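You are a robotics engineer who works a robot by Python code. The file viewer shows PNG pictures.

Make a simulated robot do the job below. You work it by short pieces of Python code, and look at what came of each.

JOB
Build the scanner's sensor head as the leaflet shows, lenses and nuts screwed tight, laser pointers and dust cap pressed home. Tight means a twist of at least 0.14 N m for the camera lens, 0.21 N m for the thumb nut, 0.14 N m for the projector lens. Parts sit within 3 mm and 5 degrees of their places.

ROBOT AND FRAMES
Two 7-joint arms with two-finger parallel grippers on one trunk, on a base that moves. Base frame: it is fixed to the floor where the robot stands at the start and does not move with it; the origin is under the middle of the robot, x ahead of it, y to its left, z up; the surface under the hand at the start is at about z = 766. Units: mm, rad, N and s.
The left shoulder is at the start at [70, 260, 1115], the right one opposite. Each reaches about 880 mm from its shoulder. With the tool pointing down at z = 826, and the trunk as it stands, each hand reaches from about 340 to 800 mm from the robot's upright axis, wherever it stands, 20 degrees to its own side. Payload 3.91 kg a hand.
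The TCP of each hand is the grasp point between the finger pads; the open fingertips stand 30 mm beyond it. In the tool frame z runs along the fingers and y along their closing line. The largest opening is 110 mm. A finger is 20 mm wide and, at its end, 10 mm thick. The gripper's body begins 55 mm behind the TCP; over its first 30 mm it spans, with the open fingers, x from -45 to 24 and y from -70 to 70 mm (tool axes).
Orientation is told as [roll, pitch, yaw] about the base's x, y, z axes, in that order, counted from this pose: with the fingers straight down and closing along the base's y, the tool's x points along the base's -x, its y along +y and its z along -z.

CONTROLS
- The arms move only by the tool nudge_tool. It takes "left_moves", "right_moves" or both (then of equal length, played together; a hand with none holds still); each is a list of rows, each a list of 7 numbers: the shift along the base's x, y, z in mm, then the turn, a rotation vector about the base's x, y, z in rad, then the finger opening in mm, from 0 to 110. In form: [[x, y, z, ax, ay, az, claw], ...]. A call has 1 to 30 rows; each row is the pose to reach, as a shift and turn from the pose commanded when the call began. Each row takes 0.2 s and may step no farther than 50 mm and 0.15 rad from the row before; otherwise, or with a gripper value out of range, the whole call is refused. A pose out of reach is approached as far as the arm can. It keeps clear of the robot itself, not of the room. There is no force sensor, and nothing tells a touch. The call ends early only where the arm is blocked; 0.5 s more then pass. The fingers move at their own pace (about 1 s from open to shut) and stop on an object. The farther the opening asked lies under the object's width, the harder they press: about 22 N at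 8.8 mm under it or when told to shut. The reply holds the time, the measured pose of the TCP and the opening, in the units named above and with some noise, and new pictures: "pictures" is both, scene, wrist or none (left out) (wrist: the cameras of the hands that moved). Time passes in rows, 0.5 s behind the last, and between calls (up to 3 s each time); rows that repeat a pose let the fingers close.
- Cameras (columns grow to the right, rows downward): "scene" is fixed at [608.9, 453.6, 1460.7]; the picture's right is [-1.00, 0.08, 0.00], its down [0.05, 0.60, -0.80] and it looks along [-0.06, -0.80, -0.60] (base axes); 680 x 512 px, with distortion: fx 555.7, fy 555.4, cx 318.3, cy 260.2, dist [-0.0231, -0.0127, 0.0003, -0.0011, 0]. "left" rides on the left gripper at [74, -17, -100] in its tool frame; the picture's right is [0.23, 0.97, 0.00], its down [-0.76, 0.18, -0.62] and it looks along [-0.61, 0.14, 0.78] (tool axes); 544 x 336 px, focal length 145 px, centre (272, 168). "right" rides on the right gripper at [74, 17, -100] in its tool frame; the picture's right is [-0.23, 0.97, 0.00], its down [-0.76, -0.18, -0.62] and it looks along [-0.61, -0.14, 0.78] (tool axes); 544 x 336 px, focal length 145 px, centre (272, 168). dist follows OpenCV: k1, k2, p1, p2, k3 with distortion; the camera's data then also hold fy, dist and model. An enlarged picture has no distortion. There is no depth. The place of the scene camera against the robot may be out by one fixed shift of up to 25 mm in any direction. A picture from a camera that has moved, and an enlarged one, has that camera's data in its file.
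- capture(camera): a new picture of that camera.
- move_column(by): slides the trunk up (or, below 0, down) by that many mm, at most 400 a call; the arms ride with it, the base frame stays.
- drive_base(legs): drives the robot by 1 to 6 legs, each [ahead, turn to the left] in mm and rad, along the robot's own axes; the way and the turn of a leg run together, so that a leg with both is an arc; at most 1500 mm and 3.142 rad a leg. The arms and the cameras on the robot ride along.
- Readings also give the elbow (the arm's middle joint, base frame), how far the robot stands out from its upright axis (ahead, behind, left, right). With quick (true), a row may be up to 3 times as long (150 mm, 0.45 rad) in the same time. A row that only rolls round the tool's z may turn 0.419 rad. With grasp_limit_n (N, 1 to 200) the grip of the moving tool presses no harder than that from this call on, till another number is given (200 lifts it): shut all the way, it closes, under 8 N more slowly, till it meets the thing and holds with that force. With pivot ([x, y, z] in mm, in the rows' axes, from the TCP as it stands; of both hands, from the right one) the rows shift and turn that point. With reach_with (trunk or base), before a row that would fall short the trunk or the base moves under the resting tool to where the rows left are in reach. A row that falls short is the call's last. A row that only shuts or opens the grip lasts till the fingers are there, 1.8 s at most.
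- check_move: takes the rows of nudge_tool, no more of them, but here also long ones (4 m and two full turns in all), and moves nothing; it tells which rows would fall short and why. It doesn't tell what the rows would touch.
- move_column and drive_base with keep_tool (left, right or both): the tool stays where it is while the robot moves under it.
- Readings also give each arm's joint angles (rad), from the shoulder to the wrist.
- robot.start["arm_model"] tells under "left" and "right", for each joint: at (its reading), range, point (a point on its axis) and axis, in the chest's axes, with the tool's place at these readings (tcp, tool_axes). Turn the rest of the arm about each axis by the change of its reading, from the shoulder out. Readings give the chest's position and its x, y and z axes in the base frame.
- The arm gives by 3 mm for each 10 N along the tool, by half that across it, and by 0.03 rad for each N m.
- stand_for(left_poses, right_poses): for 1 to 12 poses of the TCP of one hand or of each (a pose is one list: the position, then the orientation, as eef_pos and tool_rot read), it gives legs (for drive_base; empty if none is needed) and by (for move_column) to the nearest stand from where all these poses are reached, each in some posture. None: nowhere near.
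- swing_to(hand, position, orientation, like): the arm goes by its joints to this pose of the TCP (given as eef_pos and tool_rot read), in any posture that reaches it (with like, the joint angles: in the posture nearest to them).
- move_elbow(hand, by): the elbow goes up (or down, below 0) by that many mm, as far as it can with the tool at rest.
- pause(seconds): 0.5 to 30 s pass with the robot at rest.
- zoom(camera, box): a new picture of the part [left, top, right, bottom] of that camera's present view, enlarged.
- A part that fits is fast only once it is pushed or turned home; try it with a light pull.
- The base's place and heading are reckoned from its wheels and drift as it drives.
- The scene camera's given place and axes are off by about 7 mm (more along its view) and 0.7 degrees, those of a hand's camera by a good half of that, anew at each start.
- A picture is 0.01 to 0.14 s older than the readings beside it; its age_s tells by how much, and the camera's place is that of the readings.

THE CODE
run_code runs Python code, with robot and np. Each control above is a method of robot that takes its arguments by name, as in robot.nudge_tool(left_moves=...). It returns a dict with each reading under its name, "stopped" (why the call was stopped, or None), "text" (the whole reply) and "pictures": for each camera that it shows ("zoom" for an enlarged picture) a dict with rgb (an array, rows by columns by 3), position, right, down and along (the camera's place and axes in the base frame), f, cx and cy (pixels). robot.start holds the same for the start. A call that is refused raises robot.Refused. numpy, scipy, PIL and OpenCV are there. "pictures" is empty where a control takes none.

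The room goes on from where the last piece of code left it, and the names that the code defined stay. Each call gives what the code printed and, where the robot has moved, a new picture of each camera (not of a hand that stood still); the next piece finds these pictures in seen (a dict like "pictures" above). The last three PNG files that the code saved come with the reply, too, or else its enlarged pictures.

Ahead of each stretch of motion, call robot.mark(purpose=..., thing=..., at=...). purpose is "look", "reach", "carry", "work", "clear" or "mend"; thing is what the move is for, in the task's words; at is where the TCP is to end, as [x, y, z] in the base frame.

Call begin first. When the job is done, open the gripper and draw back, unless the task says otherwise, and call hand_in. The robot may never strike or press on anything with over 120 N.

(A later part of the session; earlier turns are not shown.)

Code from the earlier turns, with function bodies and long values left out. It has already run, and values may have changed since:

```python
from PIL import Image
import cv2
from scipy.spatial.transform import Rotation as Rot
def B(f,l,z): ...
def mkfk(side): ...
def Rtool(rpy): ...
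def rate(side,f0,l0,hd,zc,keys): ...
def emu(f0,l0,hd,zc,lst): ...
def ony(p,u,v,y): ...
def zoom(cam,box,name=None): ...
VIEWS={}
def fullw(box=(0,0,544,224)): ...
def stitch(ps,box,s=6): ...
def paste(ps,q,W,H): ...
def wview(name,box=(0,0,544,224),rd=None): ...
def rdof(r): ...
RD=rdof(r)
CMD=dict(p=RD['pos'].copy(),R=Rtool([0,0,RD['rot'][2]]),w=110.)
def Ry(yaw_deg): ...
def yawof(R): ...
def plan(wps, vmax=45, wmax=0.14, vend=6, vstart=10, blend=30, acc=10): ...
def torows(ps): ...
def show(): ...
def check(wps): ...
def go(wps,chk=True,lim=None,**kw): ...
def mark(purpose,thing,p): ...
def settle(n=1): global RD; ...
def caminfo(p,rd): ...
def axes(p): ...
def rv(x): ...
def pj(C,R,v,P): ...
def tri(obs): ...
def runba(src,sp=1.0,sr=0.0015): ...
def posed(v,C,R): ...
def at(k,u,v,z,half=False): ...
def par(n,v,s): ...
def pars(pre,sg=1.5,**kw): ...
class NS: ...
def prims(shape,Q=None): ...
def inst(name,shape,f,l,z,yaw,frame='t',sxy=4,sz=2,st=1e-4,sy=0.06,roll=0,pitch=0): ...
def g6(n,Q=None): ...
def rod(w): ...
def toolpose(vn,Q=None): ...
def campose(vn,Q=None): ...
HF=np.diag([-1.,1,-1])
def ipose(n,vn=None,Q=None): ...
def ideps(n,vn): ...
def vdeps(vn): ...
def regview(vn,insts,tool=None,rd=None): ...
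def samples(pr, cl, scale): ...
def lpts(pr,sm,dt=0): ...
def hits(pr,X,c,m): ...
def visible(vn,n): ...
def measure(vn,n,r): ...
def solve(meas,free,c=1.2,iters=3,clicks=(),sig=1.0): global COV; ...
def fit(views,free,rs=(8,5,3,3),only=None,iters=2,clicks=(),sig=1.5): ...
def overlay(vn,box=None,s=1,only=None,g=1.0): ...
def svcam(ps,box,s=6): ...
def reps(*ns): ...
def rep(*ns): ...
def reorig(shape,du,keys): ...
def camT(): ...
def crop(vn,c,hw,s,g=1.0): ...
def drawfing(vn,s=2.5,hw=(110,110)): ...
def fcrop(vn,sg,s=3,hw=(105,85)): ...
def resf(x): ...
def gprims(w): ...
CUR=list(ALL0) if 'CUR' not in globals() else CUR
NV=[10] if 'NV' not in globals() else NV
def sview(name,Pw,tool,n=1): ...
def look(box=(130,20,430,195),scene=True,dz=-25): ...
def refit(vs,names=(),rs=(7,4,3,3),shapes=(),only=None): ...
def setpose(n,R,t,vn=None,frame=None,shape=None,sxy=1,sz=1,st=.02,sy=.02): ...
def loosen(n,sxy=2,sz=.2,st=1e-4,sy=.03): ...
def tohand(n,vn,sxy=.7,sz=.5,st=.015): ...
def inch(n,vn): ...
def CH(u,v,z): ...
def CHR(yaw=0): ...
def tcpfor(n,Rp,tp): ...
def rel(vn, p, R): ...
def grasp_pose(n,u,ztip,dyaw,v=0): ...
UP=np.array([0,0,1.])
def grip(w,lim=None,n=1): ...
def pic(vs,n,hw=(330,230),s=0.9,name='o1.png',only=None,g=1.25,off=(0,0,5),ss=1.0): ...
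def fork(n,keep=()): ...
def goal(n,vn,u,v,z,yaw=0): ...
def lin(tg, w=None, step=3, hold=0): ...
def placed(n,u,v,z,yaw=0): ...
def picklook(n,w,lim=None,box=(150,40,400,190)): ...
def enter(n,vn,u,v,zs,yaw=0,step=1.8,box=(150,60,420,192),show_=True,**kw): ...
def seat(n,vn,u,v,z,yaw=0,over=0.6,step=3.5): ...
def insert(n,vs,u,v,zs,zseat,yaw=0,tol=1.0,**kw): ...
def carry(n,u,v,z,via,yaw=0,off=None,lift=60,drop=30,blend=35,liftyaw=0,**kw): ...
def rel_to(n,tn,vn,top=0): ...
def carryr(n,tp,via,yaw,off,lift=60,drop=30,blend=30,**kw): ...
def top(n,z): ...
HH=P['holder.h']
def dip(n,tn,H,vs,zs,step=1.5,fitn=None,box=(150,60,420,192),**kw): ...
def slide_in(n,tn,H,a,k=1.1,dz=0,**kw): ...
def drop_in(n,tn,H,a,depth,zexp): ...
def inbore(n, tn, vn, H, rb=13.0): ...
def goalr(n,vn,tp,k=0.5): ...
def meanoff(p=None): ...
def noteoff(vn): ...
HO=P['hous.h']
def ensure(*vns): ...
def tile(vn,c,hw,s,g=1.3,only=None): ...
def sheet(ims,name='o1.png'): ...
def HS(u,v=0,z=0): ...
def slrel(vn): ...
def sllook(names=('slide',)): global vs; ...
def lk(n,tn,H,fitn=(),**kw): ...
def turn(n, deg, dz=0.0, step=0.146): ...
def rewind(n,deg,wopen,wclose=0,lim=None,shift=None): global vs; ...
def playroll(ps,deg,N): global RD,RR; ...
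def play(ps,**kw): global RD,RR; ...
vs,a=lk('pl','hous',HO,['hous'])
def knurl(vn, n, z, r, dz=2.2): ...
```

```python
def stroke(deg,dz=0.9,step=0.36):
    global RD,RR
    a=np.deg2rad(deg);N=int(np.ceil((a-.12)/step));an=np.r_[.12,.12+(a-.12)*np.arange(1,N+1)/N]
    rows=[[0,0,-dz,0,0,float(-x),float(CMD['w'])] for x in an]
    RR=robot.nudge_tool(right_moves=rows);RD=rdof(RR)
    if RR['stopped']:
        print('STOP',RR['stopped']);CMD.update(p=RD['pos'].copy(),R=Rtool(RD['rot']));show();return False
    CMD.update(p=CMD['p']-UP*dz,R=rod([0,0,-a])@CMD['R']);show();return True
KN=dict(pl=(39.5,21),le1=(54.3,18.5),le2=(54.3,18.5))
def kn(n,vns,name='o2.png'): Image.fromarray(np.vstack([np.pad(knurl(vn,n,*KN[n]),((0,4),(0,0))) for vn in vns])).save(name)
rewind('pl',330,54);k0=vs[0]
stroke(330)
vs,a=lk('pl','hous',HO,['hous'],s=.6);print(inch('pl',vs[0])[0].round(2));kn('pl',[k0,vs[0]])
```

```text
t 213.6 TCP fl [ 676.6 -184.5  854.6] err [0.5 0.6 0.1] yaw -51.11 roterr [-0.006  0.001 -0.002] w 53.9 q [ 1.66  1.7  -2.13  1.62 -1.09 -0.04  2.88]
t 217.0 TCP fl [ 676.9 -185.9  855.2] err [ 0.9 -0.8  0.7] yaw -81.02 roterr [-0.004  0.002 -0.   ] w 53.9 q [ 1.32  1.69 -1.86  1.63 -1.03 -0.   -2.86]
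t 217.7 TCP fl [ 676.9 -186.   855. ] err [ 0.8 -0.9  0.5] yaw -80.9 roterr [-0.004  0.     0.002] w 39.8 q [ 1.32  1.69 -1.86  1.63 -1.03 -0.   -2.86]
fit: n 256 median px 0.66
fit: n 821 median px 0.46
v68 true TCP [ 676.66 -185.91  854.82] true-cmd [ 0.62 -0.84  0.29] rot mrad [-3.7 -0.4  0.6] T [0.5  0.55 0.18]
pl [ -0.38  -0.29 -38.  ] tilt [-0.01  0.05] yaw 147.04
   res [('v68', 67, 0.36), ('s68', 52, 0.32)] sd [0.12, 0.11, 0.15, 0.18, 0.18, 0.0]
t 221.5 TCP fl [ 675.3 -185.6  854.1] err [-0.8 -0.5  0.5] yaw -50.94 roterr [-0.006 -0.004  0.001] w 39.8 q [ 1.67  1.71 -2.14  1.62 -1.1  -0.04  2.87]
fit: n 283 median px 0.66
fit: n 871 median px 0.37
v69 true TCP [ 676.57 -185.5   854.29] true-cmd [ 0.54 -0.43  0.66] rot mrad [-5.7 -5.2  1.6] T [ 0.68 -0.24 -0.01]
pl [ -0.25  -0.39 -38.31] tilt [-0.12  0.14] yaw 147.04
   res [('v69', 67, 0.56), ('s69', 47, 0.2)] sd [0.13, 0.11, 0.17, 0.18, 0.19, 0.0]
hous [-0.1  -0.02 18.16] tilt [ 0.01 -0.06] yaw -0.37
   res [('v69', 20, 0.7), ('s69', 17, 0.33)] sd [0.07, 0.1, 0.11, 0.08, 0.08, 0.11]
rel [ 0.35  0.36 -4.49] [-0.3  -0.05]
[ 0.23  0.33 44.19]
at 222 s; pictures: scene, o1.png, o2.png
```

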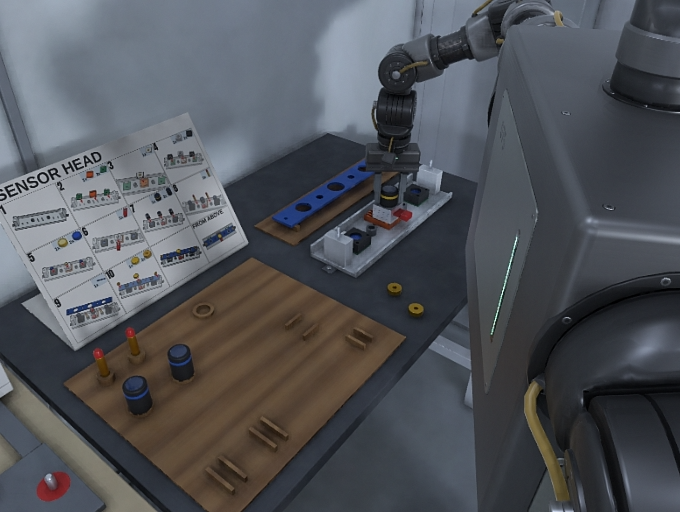

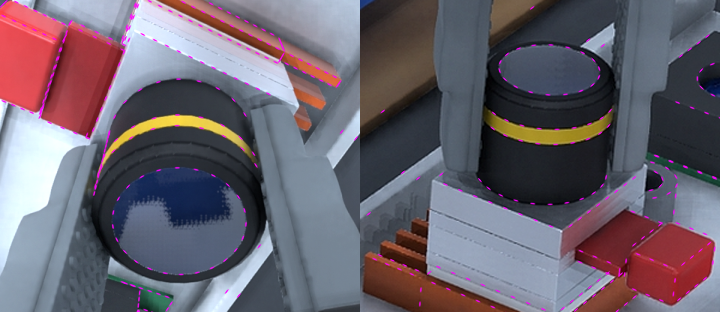

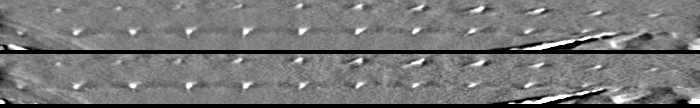

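```python
rewind('pl',330,54);k0=vs[0]
stroke(330,0.7)
vs,a=lk('pl','hous',HO,['hous'],s=.6);print(inch('pl',vs[0])[0].round(2));kn('pl',[k0,vs[0]])
```

```text
t 222.1 TCP fl [ 676.4 -183.2  852.6] err [ 0.3  1.9 -1. ] yaw -50.82 roterr [-0.007 -0.004  0.003] w 54.0 q [ 1.67  1.71 -2.14  1.62 -1.1  -0.04  2.88]
t 225.6 TCP fl [ 676.2 -184.6  853.3] err [ 0.2  0.5 -0.3] yaw -80.9 roterr [-0.004 -0.001  0.002] w 54.0 q [ 1.33  1.69 -1.88  1.63 -1.02 -0.   -2.86]
t 226.6 TCP fl [ 675.6 -185.1  855. ] err [-0.4 -0.1  1.4] yaw -81.02 roterr [-0.004 -0.003 -0.   ] w 40.3 q [ 1.33  1.69 -1.88  1.63 -1.02 -0.   -2.86]
fit: n 256 median px 0.62
fit: n 823 median px 0.36
v70 true TCP [ 676.5  -185.71  853.43] true-cmd [ 0.47 -0.64 -0.19] rot mrad [-3.1 -2.4 -0.3] T [ 0.23 -0.49 -0.5 ]
pl [ -0.13  -0.31 -37.45] tilt [0.02 0.05] yaw 177.15
   res [('v70', 67, 0.59), ('s70', 53, 0.23)] sd [0.12, 0.11, 0.15, 0.18, 0.19, 0.0]
t 230.5 TCP fl [ 675.4 -185.1  854.8] err [-0.6  0.   1.9] yaw -50.65 roterr [-0.006  0.004  0.006] w 40.1 q [ 1.66  1.7  -2.14  1.61 -1.1  -0.04  2.87]
fit: n 272 median px 0.72
fit: n 852 median px 0.37
v71 true TCP [ 676.37 -185.37  853.13] true-cmd [ 0.34 -0.29  0.21] rot mrad [-6.2  3.4  5.3] T [ 0.63  0.13 -0.23]
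pl [  0.35  -0.31 -37.32] tilt [ 0.17 -0.2 ] yaw 177.15
   res [('v71', 66, 0.4), ('s71', 47, 0.19)] sd [0.12, 0.11, 0.16, 0.18, 0.18, 0.0]
hous [-0.51 -0.25 18.25] tilt [ 0.03 -0.03] yaw -0.89
   res [('v71', 21, 0.43), ('s71', 16, 0.29)] sd [0.08, 0.1, 0.12, 0.08, 0.08, 0.12]
rel [ 0.66  0.32 -4.75] [-0.43 -0.02]
[ 0.15  0.04 44.03]
at 230 s; pictures: scene, o1.png, o2.png
```

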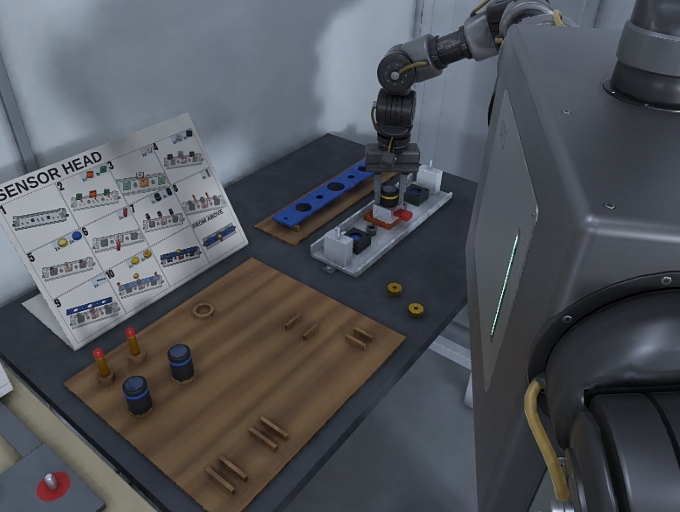

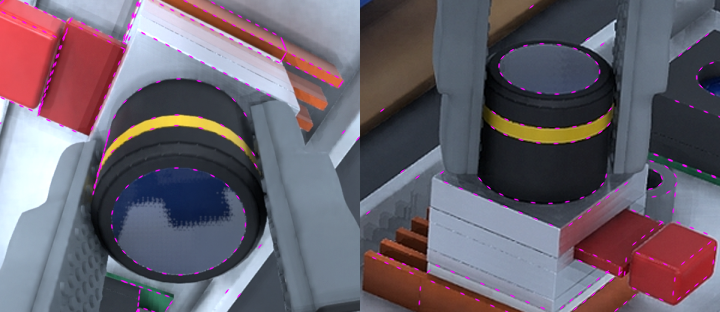

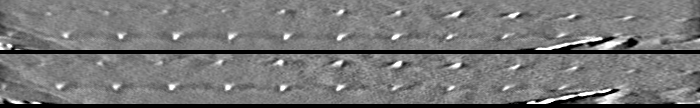

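```python
k0=vs[0]
turn('pl',5.5,0,step=.05)
vs,a=lk('pl','hous',HO,['hous'],s=.6);print(inch('pl',vs[0])[0].round(2));kn('pl',['v70',k0,vs[0]])
```

```text
t 231.2 TCP fl [ 675.4 -185.2  854.8] err [-0.7 -0.1  1.9] yaw -55.29 roterr [-0.006  0.003  0.021] w 40.1 q [ 1.66  1.71 -2.14  1.61 -1.1  -0.04  2.95]
fit: n 271 median px 0.84
fit: n 855 median px 0.36
v72 true TCP [ 676.34 -185.62  853.13] true-cmd [ 0.27 -0.55  0.2 ] rot mrad [-5.6  1.5 20.3] T [ 0.42  0.18 -1.26]
pl [  0.17  -0.27 -37.31] tilt [ 0.01 -0.09] yaw 177.15
   res [('v72', 66, 0.4), ('s72', 49, 0.16)] sd [0.12, 0.11, 0.16, 0.18, 0.18, 0.0]
hous [-0.62 -0.33 18.27] tilt [ 0.03 -0.05] yaw -0.89
   res [('v72', 22, 0.78), ('s72', 16, 0.44)] sd [0.07, 0.1, 0.11, 0.08, 0.08, 0.11]
rel [ 0.73  0.33 -4.76] [-0.42  0.07]
[ 0.09 -0.02 44.03]
at 231 s; pictures: scene, right, o1.png, o2.png
```

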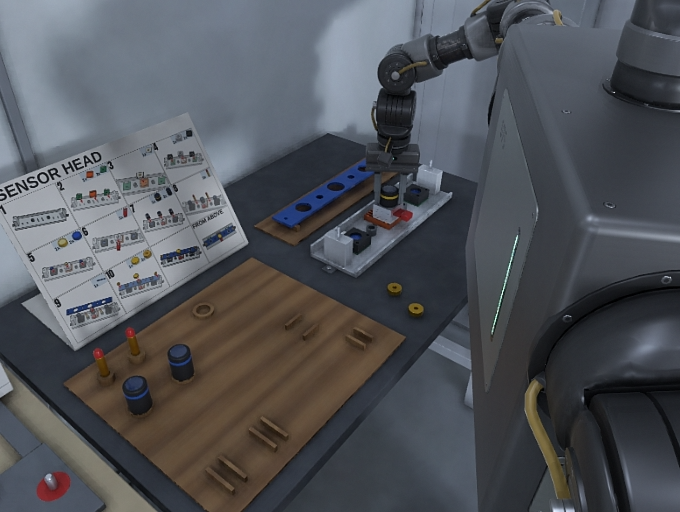

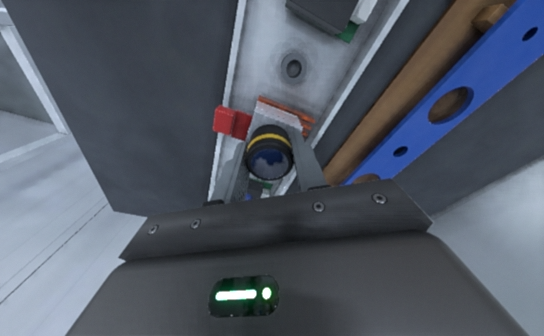

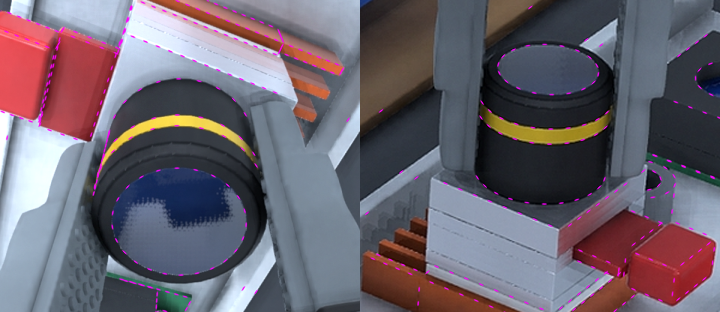

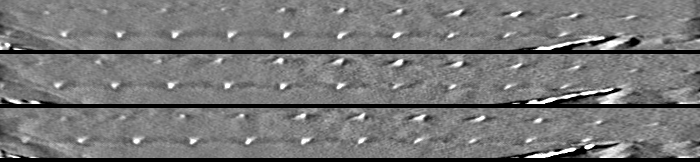

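```python
mark('clear','projector lens',CMD['p']+UP*50)
grip(54)
fork('pl');inst('pl','plens',0.1,0,44.05,0,frame='ch',sxy=.6,sz=.3,st=.004,sy=1e-4)
p,R=grasp_pose('le2',0,27,100);p=p-B(0.3,0.3,0.0)
wps=[(CMD['p']+UP*55,Ry(-35),54),(B(676,0,912),Ry(15),54),(B(677,200,905),Ry(60),54),(B(678,390,895),R,54),(p+UP*45,R,54),(p,R,54)]
mark('reach','camera lens',p)
go(wps,blend=22,vmax=48,wmax=.146)
vs,m=picklook('le2',0,box=(110,10,470,195));noteoff(vs[0]);pic(vs,m,hw=(300,280),s=.8,name='o2.png',off=(0,0,32),g=1.5)
```

```text
t 231.8 TCP fl [ 676.5 -184.2  853.5] err [0.4 0.9 0.6] yaw -56.27 roterr [-0.004  0.003  0.004] w 54.0 q [ 1.66  1.7  -2.14  1.61 -1.09 -0.04  2.97]
t 237.5 TCP fl [677.2 410.8 821.8] err [-0.5  1.9 -0. ] yaw 99.81 roterr [ 0.001 -0.005 -0.003] w 54.0 q [ 1.46  0.3  -1.99  1.45 -1.11 -0.06  1.49]
t 238.3 TCP fl [676.5 409.5 822.1] err [-1.2  0.5  0.3] yaw 99.81 roterr [ 0.001 -0.005 -0.003] w 35.1 q [ 1.46  0.3  -1.99  1.45 -1.11 -0.06  1.49]
fit: n 53 median px 0.71
fit: n 219 median px 0.3
v73 true TCP [677.8  410.64 821.9 ] true-cmd [0.07 1.71 0.1 ] rot mrad [ 1.7 -5.3 -3.4] T [0.57 0.52 0.07]
le2 [678.56 409.51 767.8 ] tilt [-0.05 -0.22] yaw 0.0
   res [('v73', 66, 0.36), ('s73', 47, 0.26)] sd [0.12, 0.12, 0.11, 0.13, 0.12, 0.0]
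le2 [ -1.28  -0.26 -54.11] tilt [0.1  0.13] yaw -99.81
at 238 s; pictures: scene, right, o2.png
```

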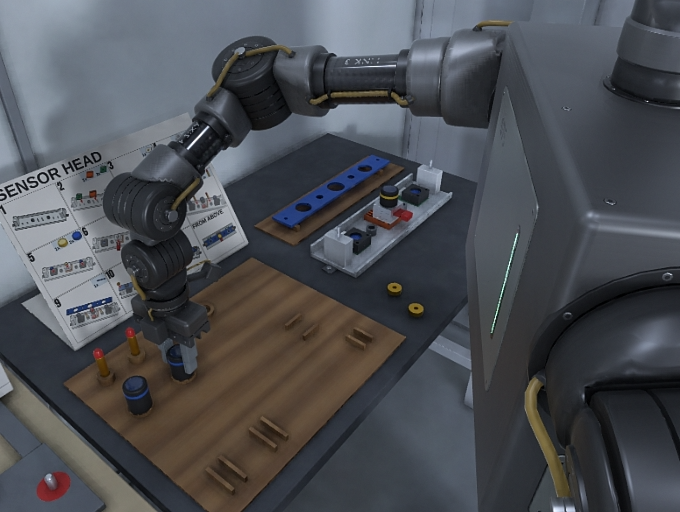

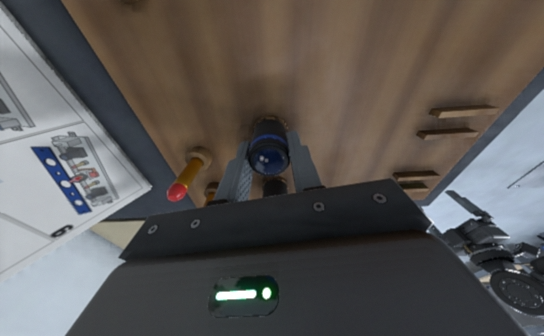

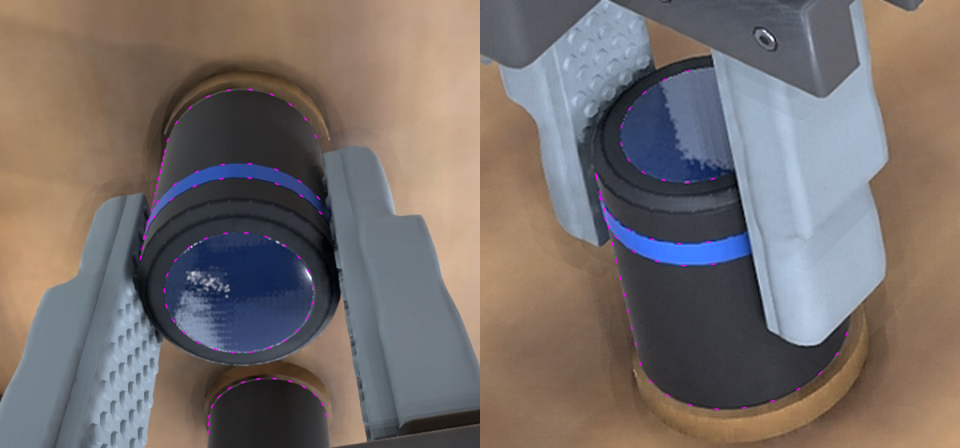

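```python
carryr('le2',top('h2',HH+2.6),[(677,230,915,135),(676,0,930,185),(677,-186,932,228),(678,-305,925,262)],262,B(0.5,-0.2,0.6),lift=45,drop=30,blend=26)
vs=look(box=(110,10,470,195),dz=-45);refit(vs,['le2','h2','pl']);noteoff(vs[0]);print(rel_to('le2','h2',vs[0],HH));pic(vs,'le2',hw=(300,280),s=.8,off=(0,0,20),g=1.4)
```

```text
t 244.3 TCP fl [ 678.3 -312.7  854.2] err [ 0.5 -0.8  0.7] yaw -98.27 roterr [-0.005  0.007 -0.005] w 35.1 q [ 1.06  1.68 -1.79  1.19 -0.9   0.3  -2.88]
fit: n 302 median px 0.71
fit: n 877 median px 0.43
v74 true TCP [ 679.15 -312.42  853.82] true-cmd [ 1.33 -0.53  0.33] rot mrad [-5.2  5.6 -5.3] T [ 0.61 -0.21 -0.02]
le2 [ -1.57  -0.17 -54.42] tilt [0.24 0.34] yaw -99.81
   res [('v74', 66, 0.49), ('s74', 41, 0.6)] sd [0.13, 0.13, 0.17, 0.15, 0.15, 0.0]
h2 [   0.45 -124.71    3.09] tilt [-0.06 -0.06] yaw 0.02
   res [('v74', 78, 0.46), ('s74', 77, 0.25)] sd [0.07, 0.09, 0.12, 0.15, 0.14, 0.17]
pl [-0.07  0.16 43.96] tilt [-0.01 -0.02] yaw 0.0
   res [('s74', 68, 0.26)] sd [0.24, 0.37, 0.23, 0.21, 0.2, 0.0]
(array([ 0.68069987, -0.35951489,  1.91468557]), array([0.06018919, 0.0973957 ]))
at 244 s; pictures: scene, right, o1.png
```

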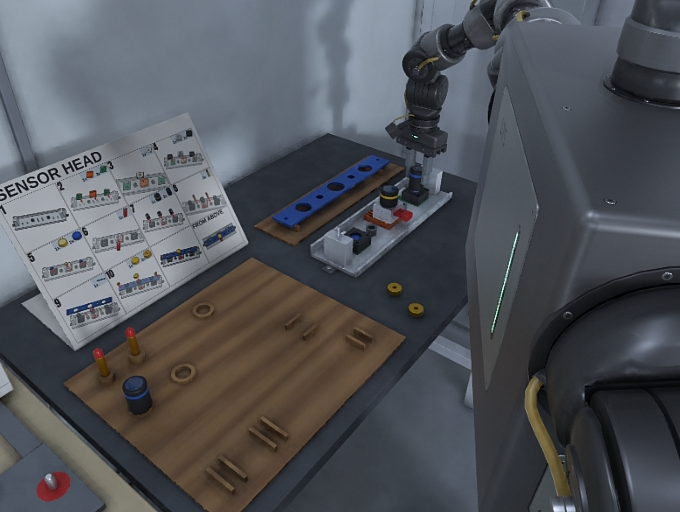

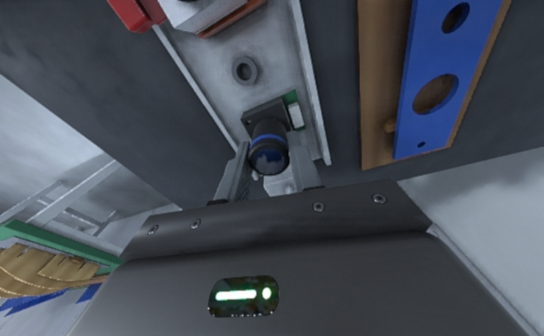

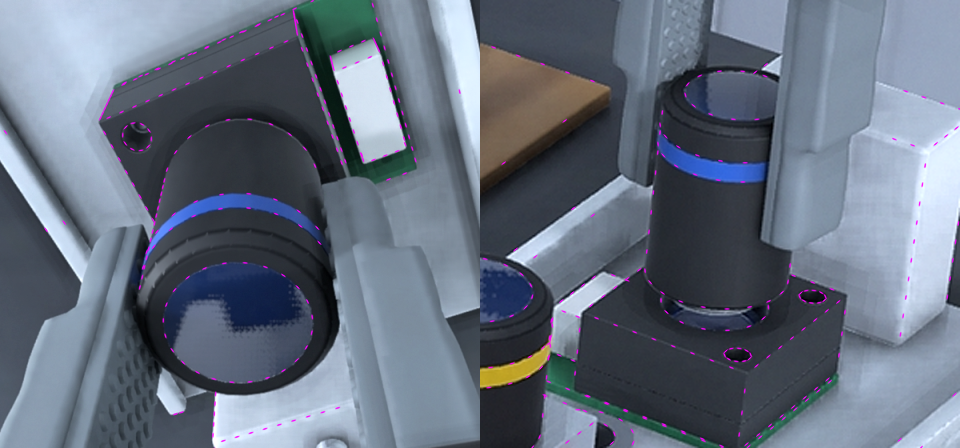

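```python
mark('work','camera lens',CMD['p']-UP*7)
vs,a=dip('le2','h2',HH,vs,[1.4,0.5,-4.0],hw=(300,280),off=(0,0,20),g=1.4,s=.8,box=(150,40,420,192))
```

```text
t 245.5 TCP fl [ 677.6 -312.5  849.5] err [ 0.  -0.6  1.8] yaw -98.27 roterr [-0.003  0.007 -0.005] w 35.1 q [ 1.05  1.67 -1.81  1.18 -0.87  0.3  -2.87]
fit: n 248 median px 0.96
fit: n 703 median px 0.48
v75 true TCP [ 678.22 -312.62  848.74] true-cmd [ 0.68 -0.67  1.07] rot mrad [-4.   6.5 -5.7] T [ 0.53 -0.34 -0.43]
le2 [ -1.66  -0.09 -54.02] tilt [0.26 0.25] yaw -99.81
   res [('v75', 66, 0.43), ('s75', 41, 0.27)] sd [0.15, 0.13, 0.16, 0.15, 0.17, 0.0]
rel [-0.21 -0.4  -2.77] [0.03 0.13]
at 246 s; pictures: scene, right, o1.png
```

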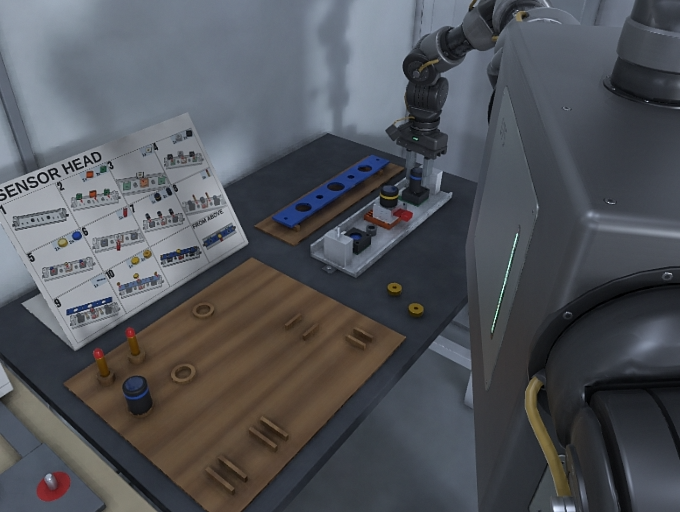

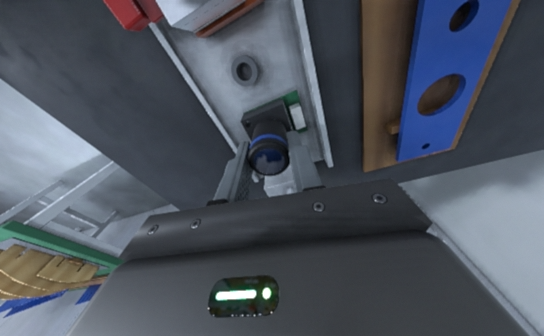

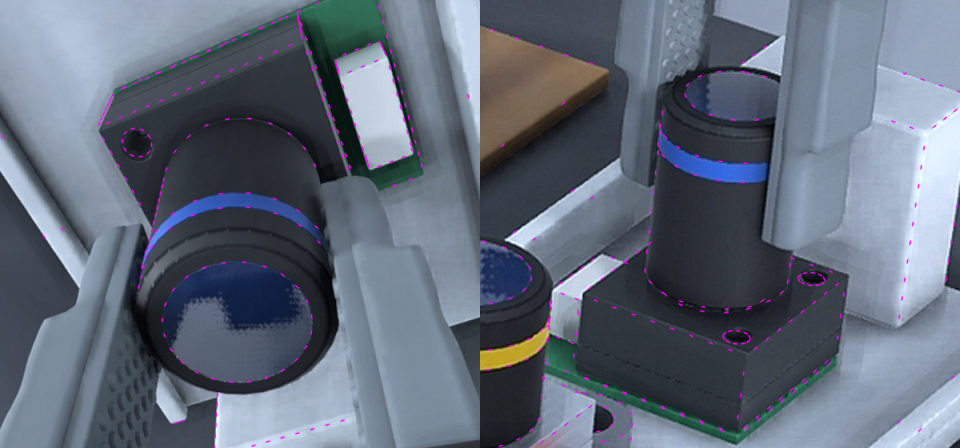

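```python
def turn(n,deg,dz=0.0,step=0.146,pre=0.0):
    o=(CMD['R']@HF)@g6(n)[:3];o[2]=0;N=int(np.ceil(abs(np.deg2rad(deg))/step));p0,R0_=CMD['p'].copy()-UP*pre,CMD['R'].copy()
    ps=[(p0.copy(),R0_,CMD['w'])] if pre else []
    for k in range(1,N+1):
        Rz=rod([0,0,-np.deg2rad(deg)*k/N]);ps.append((p0+o-Rz@o-UP*dz*k/N,Rz@R0_,CMD['w']))
    play(ps)
k0=vs[0]
turn('le2',328,0.6,pre=1.5)
vs,a=lk('le2','h2',HH,['h2'],s=.6,off=(0,0,20));print(inch('le2',k0)[0].round(2),inch('le2',vs[0])[0].round(2));kn('le2',[k0,vs[0]])
```

```text
t 254.4 TCP fl [ 677.4 -312.   848.8] err [-1.1 -0.3  3.2] yaw -66.12 roterr [-0.003  0.001 -0.002] w 35.0 q [ 1.43  1.68 -2.09  1.17 -0.96  0.26  2.79]
fit: n 143 median px 0.52
fit: n 708 median px 0.4
v76 true TCP [ 678.73 -311.65  847.88] true-cmd [0.3  0.12 2.32] rot mrad [-2.9  0.4  0.3] T [ 0.21  0.15 -0.43]
le2 [ -1.5   -0.28 -54.15] tilt [0.08 0.15] yaw -99.81
   res [('v76', 66, 0.36), ('s76', 45, 0.46)] sd [0.18, 0.14, 0.17, 0.16, 0.2, 0.0]
h2 [   0.29 -124.56    3.2 ] tilt [-0.06 -0.01] yaw -0.06
   res [('v76', 66, 0.45), ('s76', 73, 0.21)] sd [0.09, 0.09, 0.13, 0.14, 0.15, 0.18]
rel [-0.23  0.07 -3.86] [0.06 0.02]
[   0.01 -125.22   22.8 ] [   0.06 -124.46   21.95]
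at 254 s; pictures: scene, right, o1.png, o2.png
```

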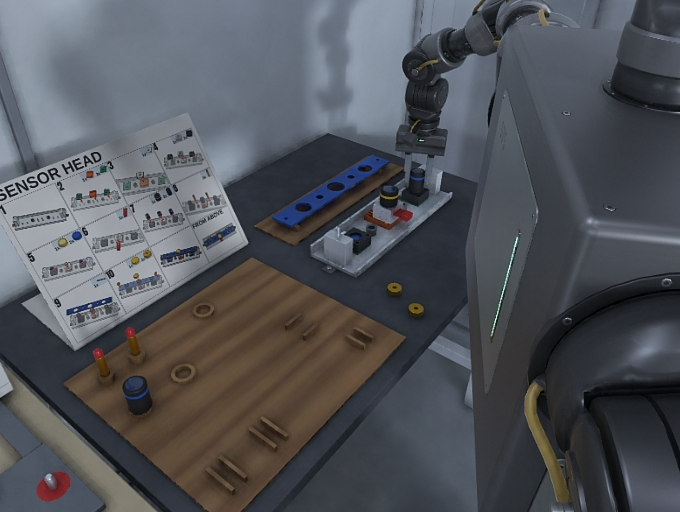

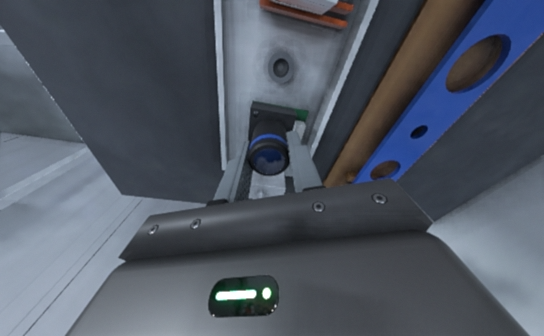

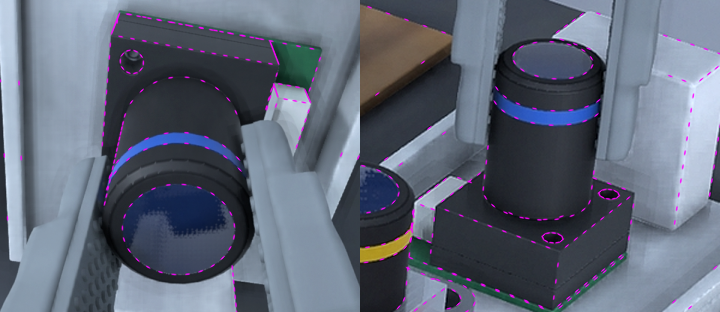

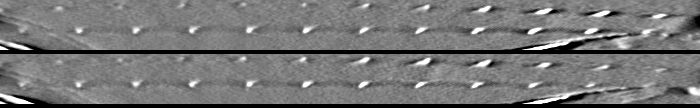

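```python
def rewind(n,deg,wopen,wclose=0,lim=None,dz=0):
    global vs,RD,RR
    R,t=ipose(n,vs[0]);sh=t-meanoff()-CMD['p'];sh[2]=dz
    if np.linalg.norm(sh)<0.5: sh[:]=0
    grip(wopen)
    a=np.deg2rad(deg);N=int(np.ceil((a-.12)/.41));an=np.r_[.12,.12+(a-.12)*np.arange(1,N+1)/N]
    RR=robot.nudge_tool(right_moves=[[*map(float,sh),0,0,float(x),float(wopen)] for x in an]);RD=rdof(RR)
    if RR['stopped']: print(RR['text']);raise RuntimeError('stopped')
    CMD.update(p=CMD['p']+sh,R=rod([0,0,a])@CMD['R'])
    grip(wclose,lim)
    NV[0]+=1;vn='v%d'%NV[0];wview(vn,(150,40,420,192),RD);regview(vn,CUR);VIEWS[vn]['cmd']=dict(CMD)
    sview('s%d'%NV[0],RD['pos']-UP*35,vn);vs=[vn,'s%d'%NV[0]]
    fork(n,keep=vs);setpose(n,R,t,vn,frame='h',sxy=1,sz=1,st=.008,sy=1e-4);refit(vs,[n])
def lag(vn): return Rot.from_matrix(toolpose(vn)[0]@VIEWS[vn]['cmd']['R'].T).as_rotvec()[2]
def phase(vn,n):
    g=knurl(vn,n,*KN[n]).astype(float)[22:40,40:480]-128;pr=np.maximum(g,0).max(0)**2;x=np.arange(40,480)*140/699
    return np.rad2deg(np.angle((pr*np.exp(2j*np.pi*x/11.25)).sum()))/32
def cycle(n,tn,H,deg,wopen,dz=.7,back=None,step=.36):
    global vs
    rewind(n,back or deg,wopen);k0=vs[0];z0=inch(n,k0)[0][2]
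    stroke(deg,dz,step)
    vs,a=lk(n,tn,H,[tn],s=.6,off=(0,0,20));z1=inch(n,vs[0])[0][2]
    sl=(phase(vs[0],n)-phase(k0,n)+5.625)%11.25-5.625
    print('>> z',round(z0,2),'->',round(z1,2),'lag mrad',round(lag(vs[0])*1e3,1),'knurl shift deg',round(sl,2));kn(n,[k0,vs[0]])
    return z0-z1,lag(vs[0]),sl
o=cycle('le2','h2',HH,328,50)
if o[0]>0.3 and abs(o[2])<.8 and o[1]<.008: o=cycle('le2','h2',HH,328,50)
```

```text
t 255.1 TCP fl [ 678.  -310.9  846.2] err [-0.5  0.9  0.6] yaw -66.12 roterr [-0.005  0.002 -0.002] w 49.9 q [ 1.43  1.68 -2.1   1.17 -0.95  0.26  2.8 ]
t 259.5 TCP fl [ 677.8 -310.6  847.2] err [0.5 0.2 1.6] yaw -97.86 roterr [-0.004  0.002  0.002] w 35.3 q [ 0.81  1.67 -1.61  1.21 -0.82  0.32 -2.83]
fit: n 252 median px 0.61
fit: n 749 median px 0.45
v77 true TCP [ 678.05 -311.17  846.1 ] true-cmd [ 0.73 -0.33  0.53] rot mrad [-5.4  1.3  1.9] T [-0.21  0.36 -0.32]
le2 [ -0.71  -0.42 -52.41] tilt [-0.07  0.23] yaw -67.9
   res [('v77', 65, 0.32), ('s77', 41, 0.48)] sd [0.16, 0.13, 0.17, 0.15, 0.17, 0.0]
t 263.3 TCP fl [ 678.  -311.   845.6] err [ 0.7 -0.1  0.7] yaw -66.01 roterr [-0.007 -0.002 -0.   ] w 34.8 q [ 1.34  1.68 -2.02  1.18 -0.93  0.26  2.82]
fit: n 140 median px 0.47
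fit: n 708 median px 0.36
v78 true TCP [ 678.14 -311.1   845.34] true-cmd [ 0.82 -0.26  0.47] rot mrad [-6.9 -2.  -0.1] T [0.08 0.12 0.01]
le2 [ -0.71  -0.45 -52.35] tilt [-0.13  0.19] yaw -67.9
   res [('v78', 63, 0.23), ('s78', 46, 0.36)] sd [0.2, 0.14, 0.17, 0.16, 0.2, 0.0]
h2 [   0.05 -124.79    3.2 ] tilt [-0.06 -0.03] yaw -0.62
   res [('v78', 64, 0.44), ('s78', 71, 0.26)] sd [0.09, 0.09, 0.14, 0.14, 0.15, 0.19]
rel [-0.29 -0.14 -4.61] [-0.22  0.11]
>> z 21.9 -> 21.2 lag mrad -0.1 knurl shift deg -0.13
t 264.1 TCP fl [ 678.1 -311.2  845.2] err [ 0.8 -0.4  0.3] yaw -66.01 roterr [-0.007 -0.002 -0.   ] w 50.1 q [ 1.33  1.68 -2.02  1.18 -0.93  0.26  2.82]
t 268.5 TCP fl [ 676.7 -311.5  843.9] err [-0.3 -0.2 -1. ] yaw -97.98 roterr [-0.003  0.001  0.   ] w 35.1 q [ 0.7   1.68 -1.54  1.22 -0.79  0.33 -2.81]
fit: n 240 median px 1.58
fit: n 749 median px 0.43
v79 true TCP [ 677.89 -311.75  844.58] true-cmd [ 0.89 -0.46 -0.29] rot mrad [-4.2  0.5  1.2] T [ 0.93 -0.44  0.4 ]
le2 [ -0.98  -0.39 -51.48] tilt [-0.07  0.13] yaw -35.96
   res [('v79', 65, 0.35), ('s79', 43, 0.49)] sd [0.16, 0.13, 0.16, 0.15, 0.17, 0.0]
t 272.3 TCP fl [ 676.6 -310.3  843.7] err [-0.5  1.  -0.5] yaw -66.07 roterr [-0.005 -0.001 -0.001] w 35.1 q [ 1.2   1.68 -1.92  1.19 -0.9   0.28  2.84]
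fit: n 144 median px 0.5
fit: n 718 median px 0.34
v80 true TCP [ 678.15 -311.38  843.87] true-cmd [ 1.14 -0.09 -0.3 ] rot mrad [-5.6 -1.8 -2.9] T [ 0.42 -0.23 -0.49]
le2 [ -0.95  -0.46 -51.51] tilt [-0.15  0.11] yaw -35.96
   res [('v80', 64, 0.22), ('s80', 43, 0.33)] sd [0.2, 0.14, 0.17, 0.16, 0.2, 0.0]
h2 [  -0.11 -124.81    3.32] tilt [-0.07 -0.02] yaw -0.43
   res [('v80', 64, 0.37), ('s80', 69, 0.15)] sd [0.09, 0.09, 0.14, 0.14, 0.15, 0.19]
rel [-0.24 -0.11 -5.36] [-0.21  0.1 ]
>> z 21.31 -> 20.57 lag mrad -2.9 knurl shift deg -0.15
at 272 s; pictures: scene, right, o1.png, o2.png
```

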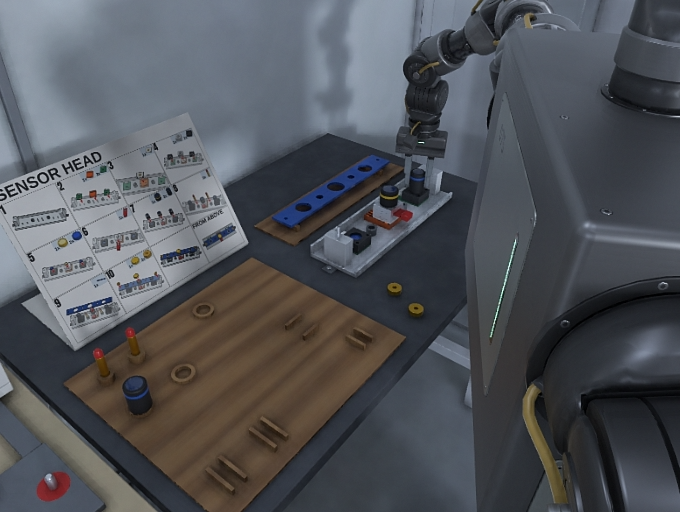

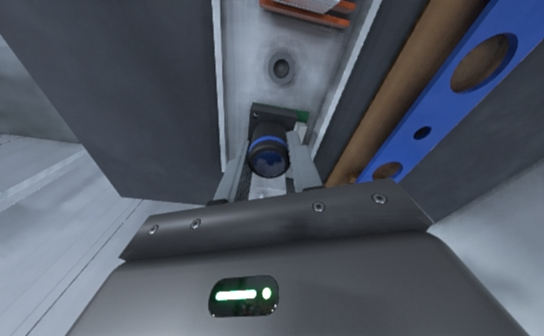

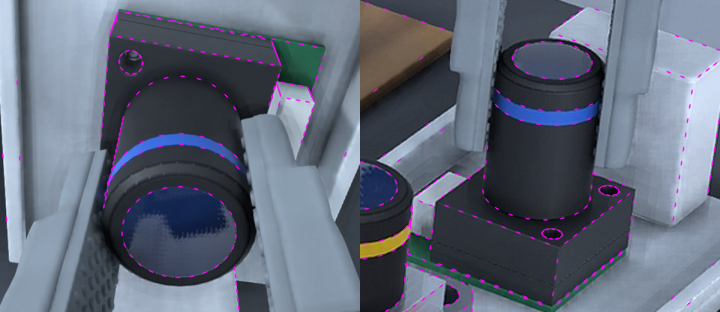

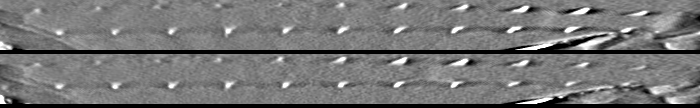

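```python
def yawlag(): return Rot.from_matrix(Rtool(RD['rot'])@CMD['R'].T).as_rotvec()[2]
def finish(n,tn,H,first,wopen,back=200,inc=20,thr=.011):
    global vs
    if back: rewind(n,back,wopen)
    k0=vs[0];turn(n,first,0.3,pre=0.6);tot=first
    while yawlag()<thr and RD['q'][6]+np.deg2rad(inc)<2.97:
        turn(n,inc,0,step=.1);tot+=inc
    vs,a=lk(n,tn,H,[tn],s=.6,off=(0,0,20));sl=(phase(vs[0],n)-phase(k0,n)+5.625)%11.25-5.625
    print('>> turned',tot,'z',inch(n,k0)[0].round(2),inch(n,vs[0])[0].round(2),'lag',round(lag(vs[0])*1e3,1),'knurl',round(sl,2));kn(n,[k0,vs[0]])
finish('le2','h2',HH,105,50,back=200)
```

```text
t 273.1 TCP fl [ 676.5 -310.8  844.3] err [-0.5  0.5  0.1] yaw -66.07 roterr [-0.005 -0.001 -0.001] w 49.8 q [ 1.2   1.68 -1.92  1.2  -0.9   0.27  2.84]
t 276.5 TCP fl [ 678.  -311.4  843.8] err [ 1.  -0.1 -0.4] yaw 133.9 roterr [ 0.007  0.003 -0.002] w 35.0 q [ 0.84  1.67 -1.64  1.2  -0.83  0.34 -0.61]
fit: n 236 median px 0.71
fit: n 747 median px 0.44
v81 true TCP [ 677.55 -311.55  844.13] true-cmd [ 0.54 -0.26 -0.03] rot mrad [ 6.9  2.  -2.7] T [0.05 0.17 0.23]
le2 [ -0.17  -0.12 -51.86] tilt [0.22 0.71] yaw 123.97
   res [('v81', 66, 0.38), ('s81', 49, 0.32)] sd [0.13, 0.11, 0.12, 0.14, 0.14, 0.0]
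t 279.7 TCP fl [ 675.9 -310.1  843.5] err [-1.4  1.   0.2] yaw 29.73 roterr [-0.001 -0.009  0.013] w 35.8 q [ 0.93  1.68 -1.72  1.22 -0.83  0.31  1.21]
fit: n 324 median px 0.76
fit: n 913 median px 0.49
v82 true TCP [ 677.43 -310.56  844.  ] true-cmd [0.13 0.58 0.74] rot mrad [-1.1 -8.7 14.8] T [-0.24 -0.68  0.75]
le2 [ -0.93  -0.38 -51.79] tilt [0.06 0.34] yaw 123.97
   res [('v82', 79, 0.5), ('s82', 39, 0.65)] sd [0.12, 0.11, 0.16, 0.14, 0.14, 0.0]
h2 [  -0.02 -125.12    3.27] tilt [0.05 0.06] yaw -1.14
   res [('v82', 75, 0.46), ('s82', 69, 0.28)] sd [0.08, 0.09, 0.13, 0.15, 0.14, 0.16]
rel [-0.53 -0.2  -5.45] [-0.22 -0.23]
>> turned 105 z [   0.56 -125.51   20.55] [  -0.54 -125.32   20.42] lag 14.8 knurl -1.56
at 280 s; pictures: scene, right, o1.png, o2.png
```

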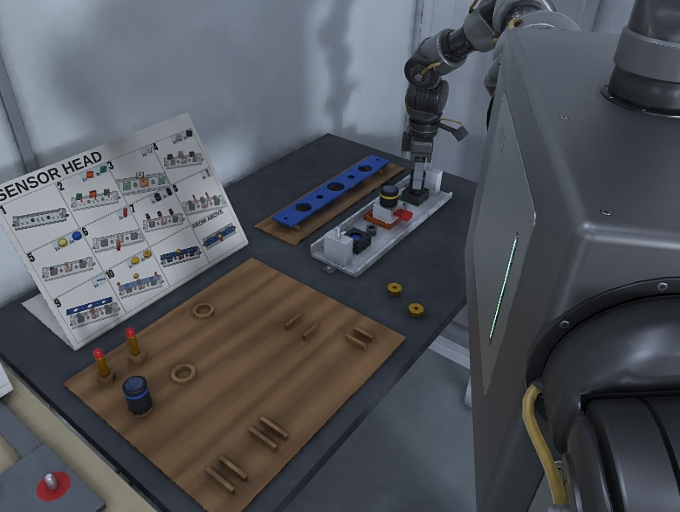

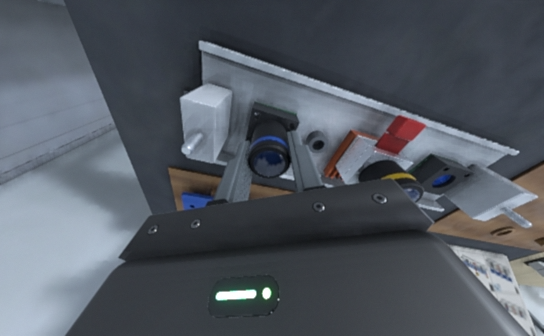

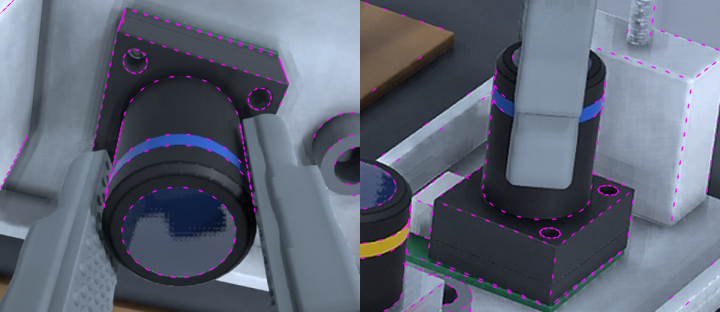

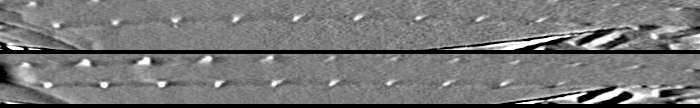

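```python
mark('clear','camera lens',CMD['p']+UP*60)
grip(50)
fork('le2');inst('le2','lens',-0.2,-125.2,20.45,0,frame='ch',sxy=.6,sz=.3,st=.004,sy=1e-4)
p,R=grasp_pose('le1',0,27,170);p=p-B(-0.2,1.2,0.0)
wps=[(CMD['p']+UP*62,Ry(35),50),(B(676,-160,912),Ry(65),52),(B(676,100,908),Ry(115),54),(B(677,470,895),R,54),(p+UP*45,R,54),(p,R,54)]
mark('reach','camera lens',p)
go(wps,blend=22,vmax=48,wmax=.146)
vs,m=picklook('le1',0,box=(110,10,470,195));pic(vs,m,hw=(300,280),s=.7,name='o2.png',off=(0,0,32),g=1.5)
```

```text
t 280.5 TCP fl [ 676.5 -309.3  842.9] err [-0.8  1.9 -0.4] yaw 28.93 roterr [ 0.005 -0.003 -0.001] w 50.5 q [ 0.93  1.67 -1.72  1.21 -0.83  0.32  1.23]
t 286.3 TCP fl [678.3 492.1 822.1] err [ 1.3 -0.9  0.3] yaw 169.82 roterr [ 0.004  0.006 -0.003] w 53.8 q [ 1.47  0.07 -2.02  1.14 -1.11  0.1   0.22]
t 287.0 TCP fl [678.  492.4 822.2] err [ 1.  -0.6  0.4] yaw 169.82 roterr [ 0.004  0.006 -0.003] w 35.1 q [ 1.47  0.07 -2.02  1.14 -1.11  0.09  0.23]
fit: n 47 median px 0.83
fit: n 174 median px 0.39
v83 true TCP [678.22 493.42 821.72] true-cmd [ 1.17  0.39 -0.08] rot mrad [ 4.   7.3 -2. ] T [ 0.14  0.33 -0.12]
le1 [676.74 494.1  767.73] tilt [-0.02 -0.28] yaw 0.0
   res [('v83', 65, 0.37), ('s83', 52, 0.31)] sd [0.13, 0.11, 0.11, 0.12, 0.12, 0.0]
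le1 [  1.16  -0.25 -54.  ] tilt [0.13 0.73] yaw -169.89
at 287 s; pictures: scene, right, o2.png
```

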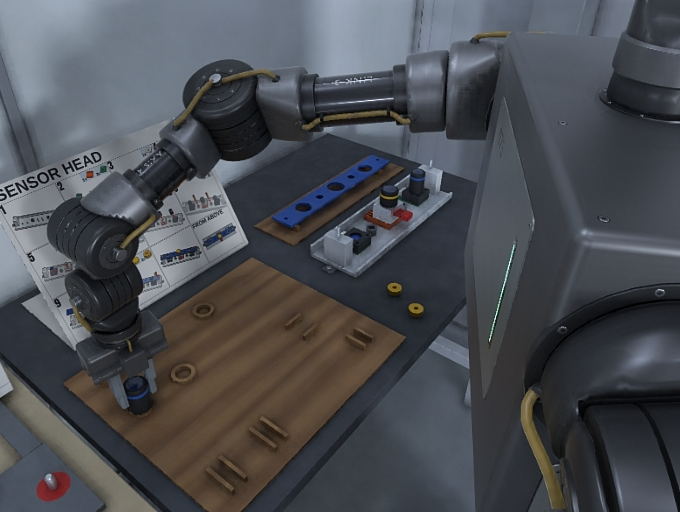

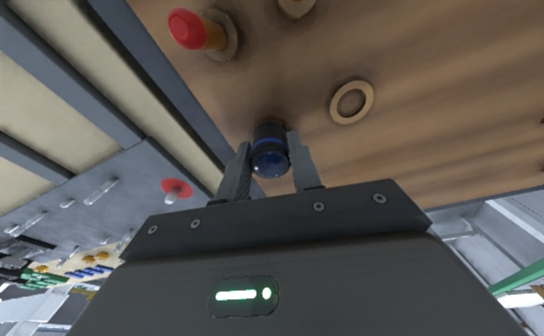

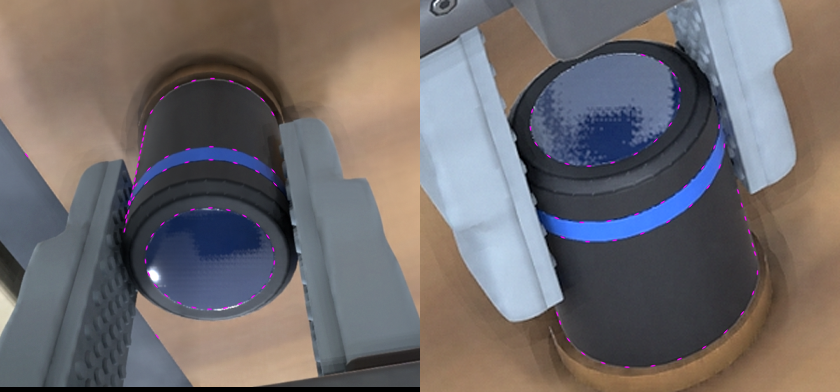

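```python
CMD['R']=CMD['R']@rod([0,-0.004,0])
carryr('le1',top('h1',HH+2.6),[(677,300,910,205),(676,60,930,265),(676,-58,930,297)],297,B(0.3,0.2,0.2),lift=45,drop=35,blend=26)
vs=look(box=(110,10,470,195),dz=-45);refit(vs,['le1','h1']);noteoff(vs[0]);print(rel_to('le1','h1',vs[0],HH));pic(vs,'le1',hw=(300,280),s=.7,off=(0,0,20),g=1.4)
```

```text
t 292.2 TCP fl [674.2 -61.1 852.9] err [ 0.2 -0.5 -1.1] yaw -62.91 roterr [-0.001  0.     0.002] w 35.1 q [ 1.81  1.53 -2.32  1.9  -1.08 -0.15 -2.78]
fit: n 214 median px 0.51
fit: n 844 median px 0.37
v84 true TCP [674.77 -60.79 853.23] true-cmd [ 0.74 -0.2  -0.78] rot mrad [ 0.2  0.5 -0.5] T [-0.15 -0.16  0.17]
le1 [  0.95  -0.25 -53.46] tilt [0.13 0.67] yaw -169.89
   res [('v84', 67, 0.32), ('s84', 50, 0.29)] sd [0.13, 0.11, 0.16, 0.14, 0.15, 0.0]
h1 [  0.11 124.77   3.46] tilt [-0.11 -0.  ] yaw -0.44
   res [('v84', 70, 0.51), ('s84', 64, 0.25)] sd [0.09, 0.09, 0.14, 0.14, 0.15, 0.17]
(array([ 0.46981916, -0.4573506 ,  1.91816501]), array([0.7808971 , 0.21783916]))
at 292 s; pictures: scene, right, o1.png
```

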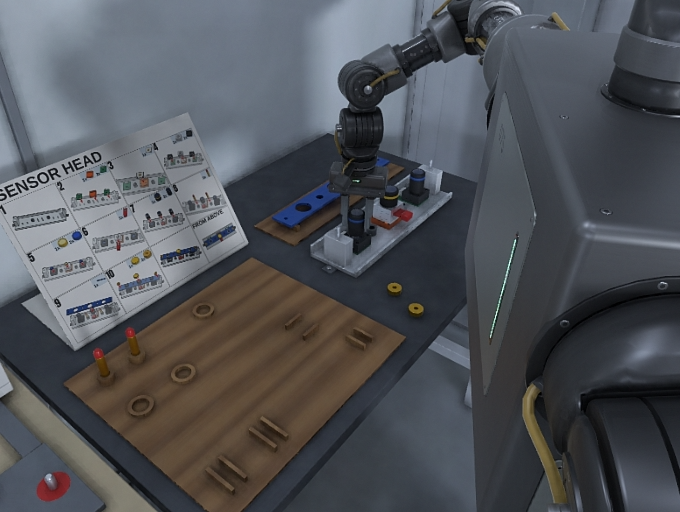

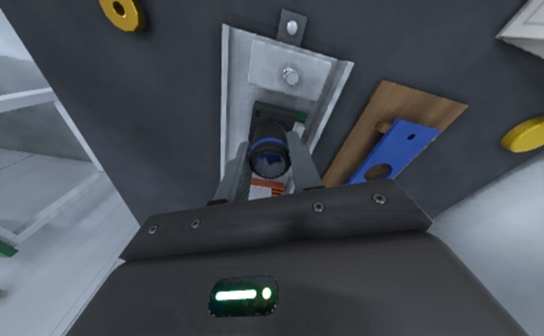

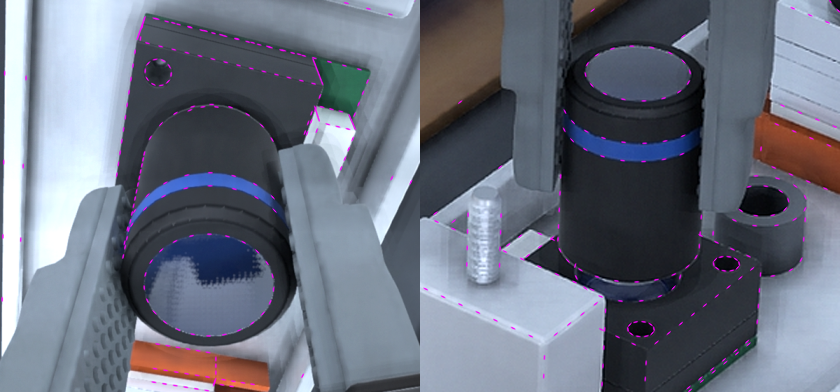

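```python
q=stitch(fullw((380,0,544,200)),(380,0,544,200));q['cam']='w';VIEWS['c84']=q;regview('c84',['cap','plate','ptray'],tool=vs[0])
mark('work','camera lens',CMD['p']-UP*7)
vs,a=dip('le1','h1',HH,vs,[1.4,0.5,-4.0],hw=(300,280),off=(0,0,20),g=1.4,s=.6,box=(150,40,420,192))
assert a[0][2]<-2.2
k0=vs[0]
turn('le1',328,0.6,pre=1.3)
vs,a=lk('le1','h1',HH,['h1'],s=.6,off=(0,0,20));print(inch('le1',k0)[0].round(2),inch('le1',vs[0])[0].round(2));kn('le1',[k0,vs[0]])
```

```text
t 293.3 TCP fl [673.7 -59.1 848.1] err [0.  1.2 0.4] yaw -62.91 roterr [-0.003 -0.     0.002] w 35.1 q [ 1.8   1.52 -2.33  1.9  -1.06 -0.15 -2.77]
fit: n 217 median px 0.94
fit: n 772 median px 0.39
v85 true TCP [674.19 -59.97 848.03] true-cmd [0.55 0.39 0.29] rot mrad [-0.8  1.   1.4] T [-0.14  0.03  0.29]
le1 [  0.75  -0.12 -52.86] tilt [0.15 0.57] yaw -169.89
   res [('v85', 66, 0.27), ('s85', 50, 0.53)] sd [0.13, 0.11, 0.16, 0.13, 0.16, 0.0]
rel [-0.1   0.57 -2.68] [0.65 0.18]
t 302.2 TCP fl [671.4 -59.7 848.4] err [-1.8  0.8  2.6] yaw -31.23 roterr [-0.002  0.003 -0.004] w 35.1 q [ 1.38  1.53 -1.89  1.88 -1.09 -0.16  2.94]
fit: n 208 median px 0.93
fit: n 855 median px 0.42
v86 true TCP [673.67 -59.78 847.31] true-cmd [0.38 0.81 1.47] rot mrad [-1.2  3.4 -2. ] T [ 0.7  -0.72  0.07]
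le1 [  1.11  -0.27 -53.7 ] tilt [0.12 0.61] yaw -169.89
   res [('v86', 67, 0.37), ('s86', 47, 0.42)] sd [0.14, 0.12, 0.19, 0.14, 0.16, 0.0]
h1 [  0.16 125.27   3.38] tilt [-0.1   0.05] yaw -0.64
   res [('v86', 94, 0.35), ('s86', 56, 0.3)] sd [0.07, 0.08, 0.16, 0.14, 0.14, 0.11]
rel [-0.23  0.16 -4.17] [0.44 0.61]
[  0.04 124.99  22.55] [ -0.05 125.46  21.82]
at 302 s; pictures: scene, right, o1.png, o2.png
```

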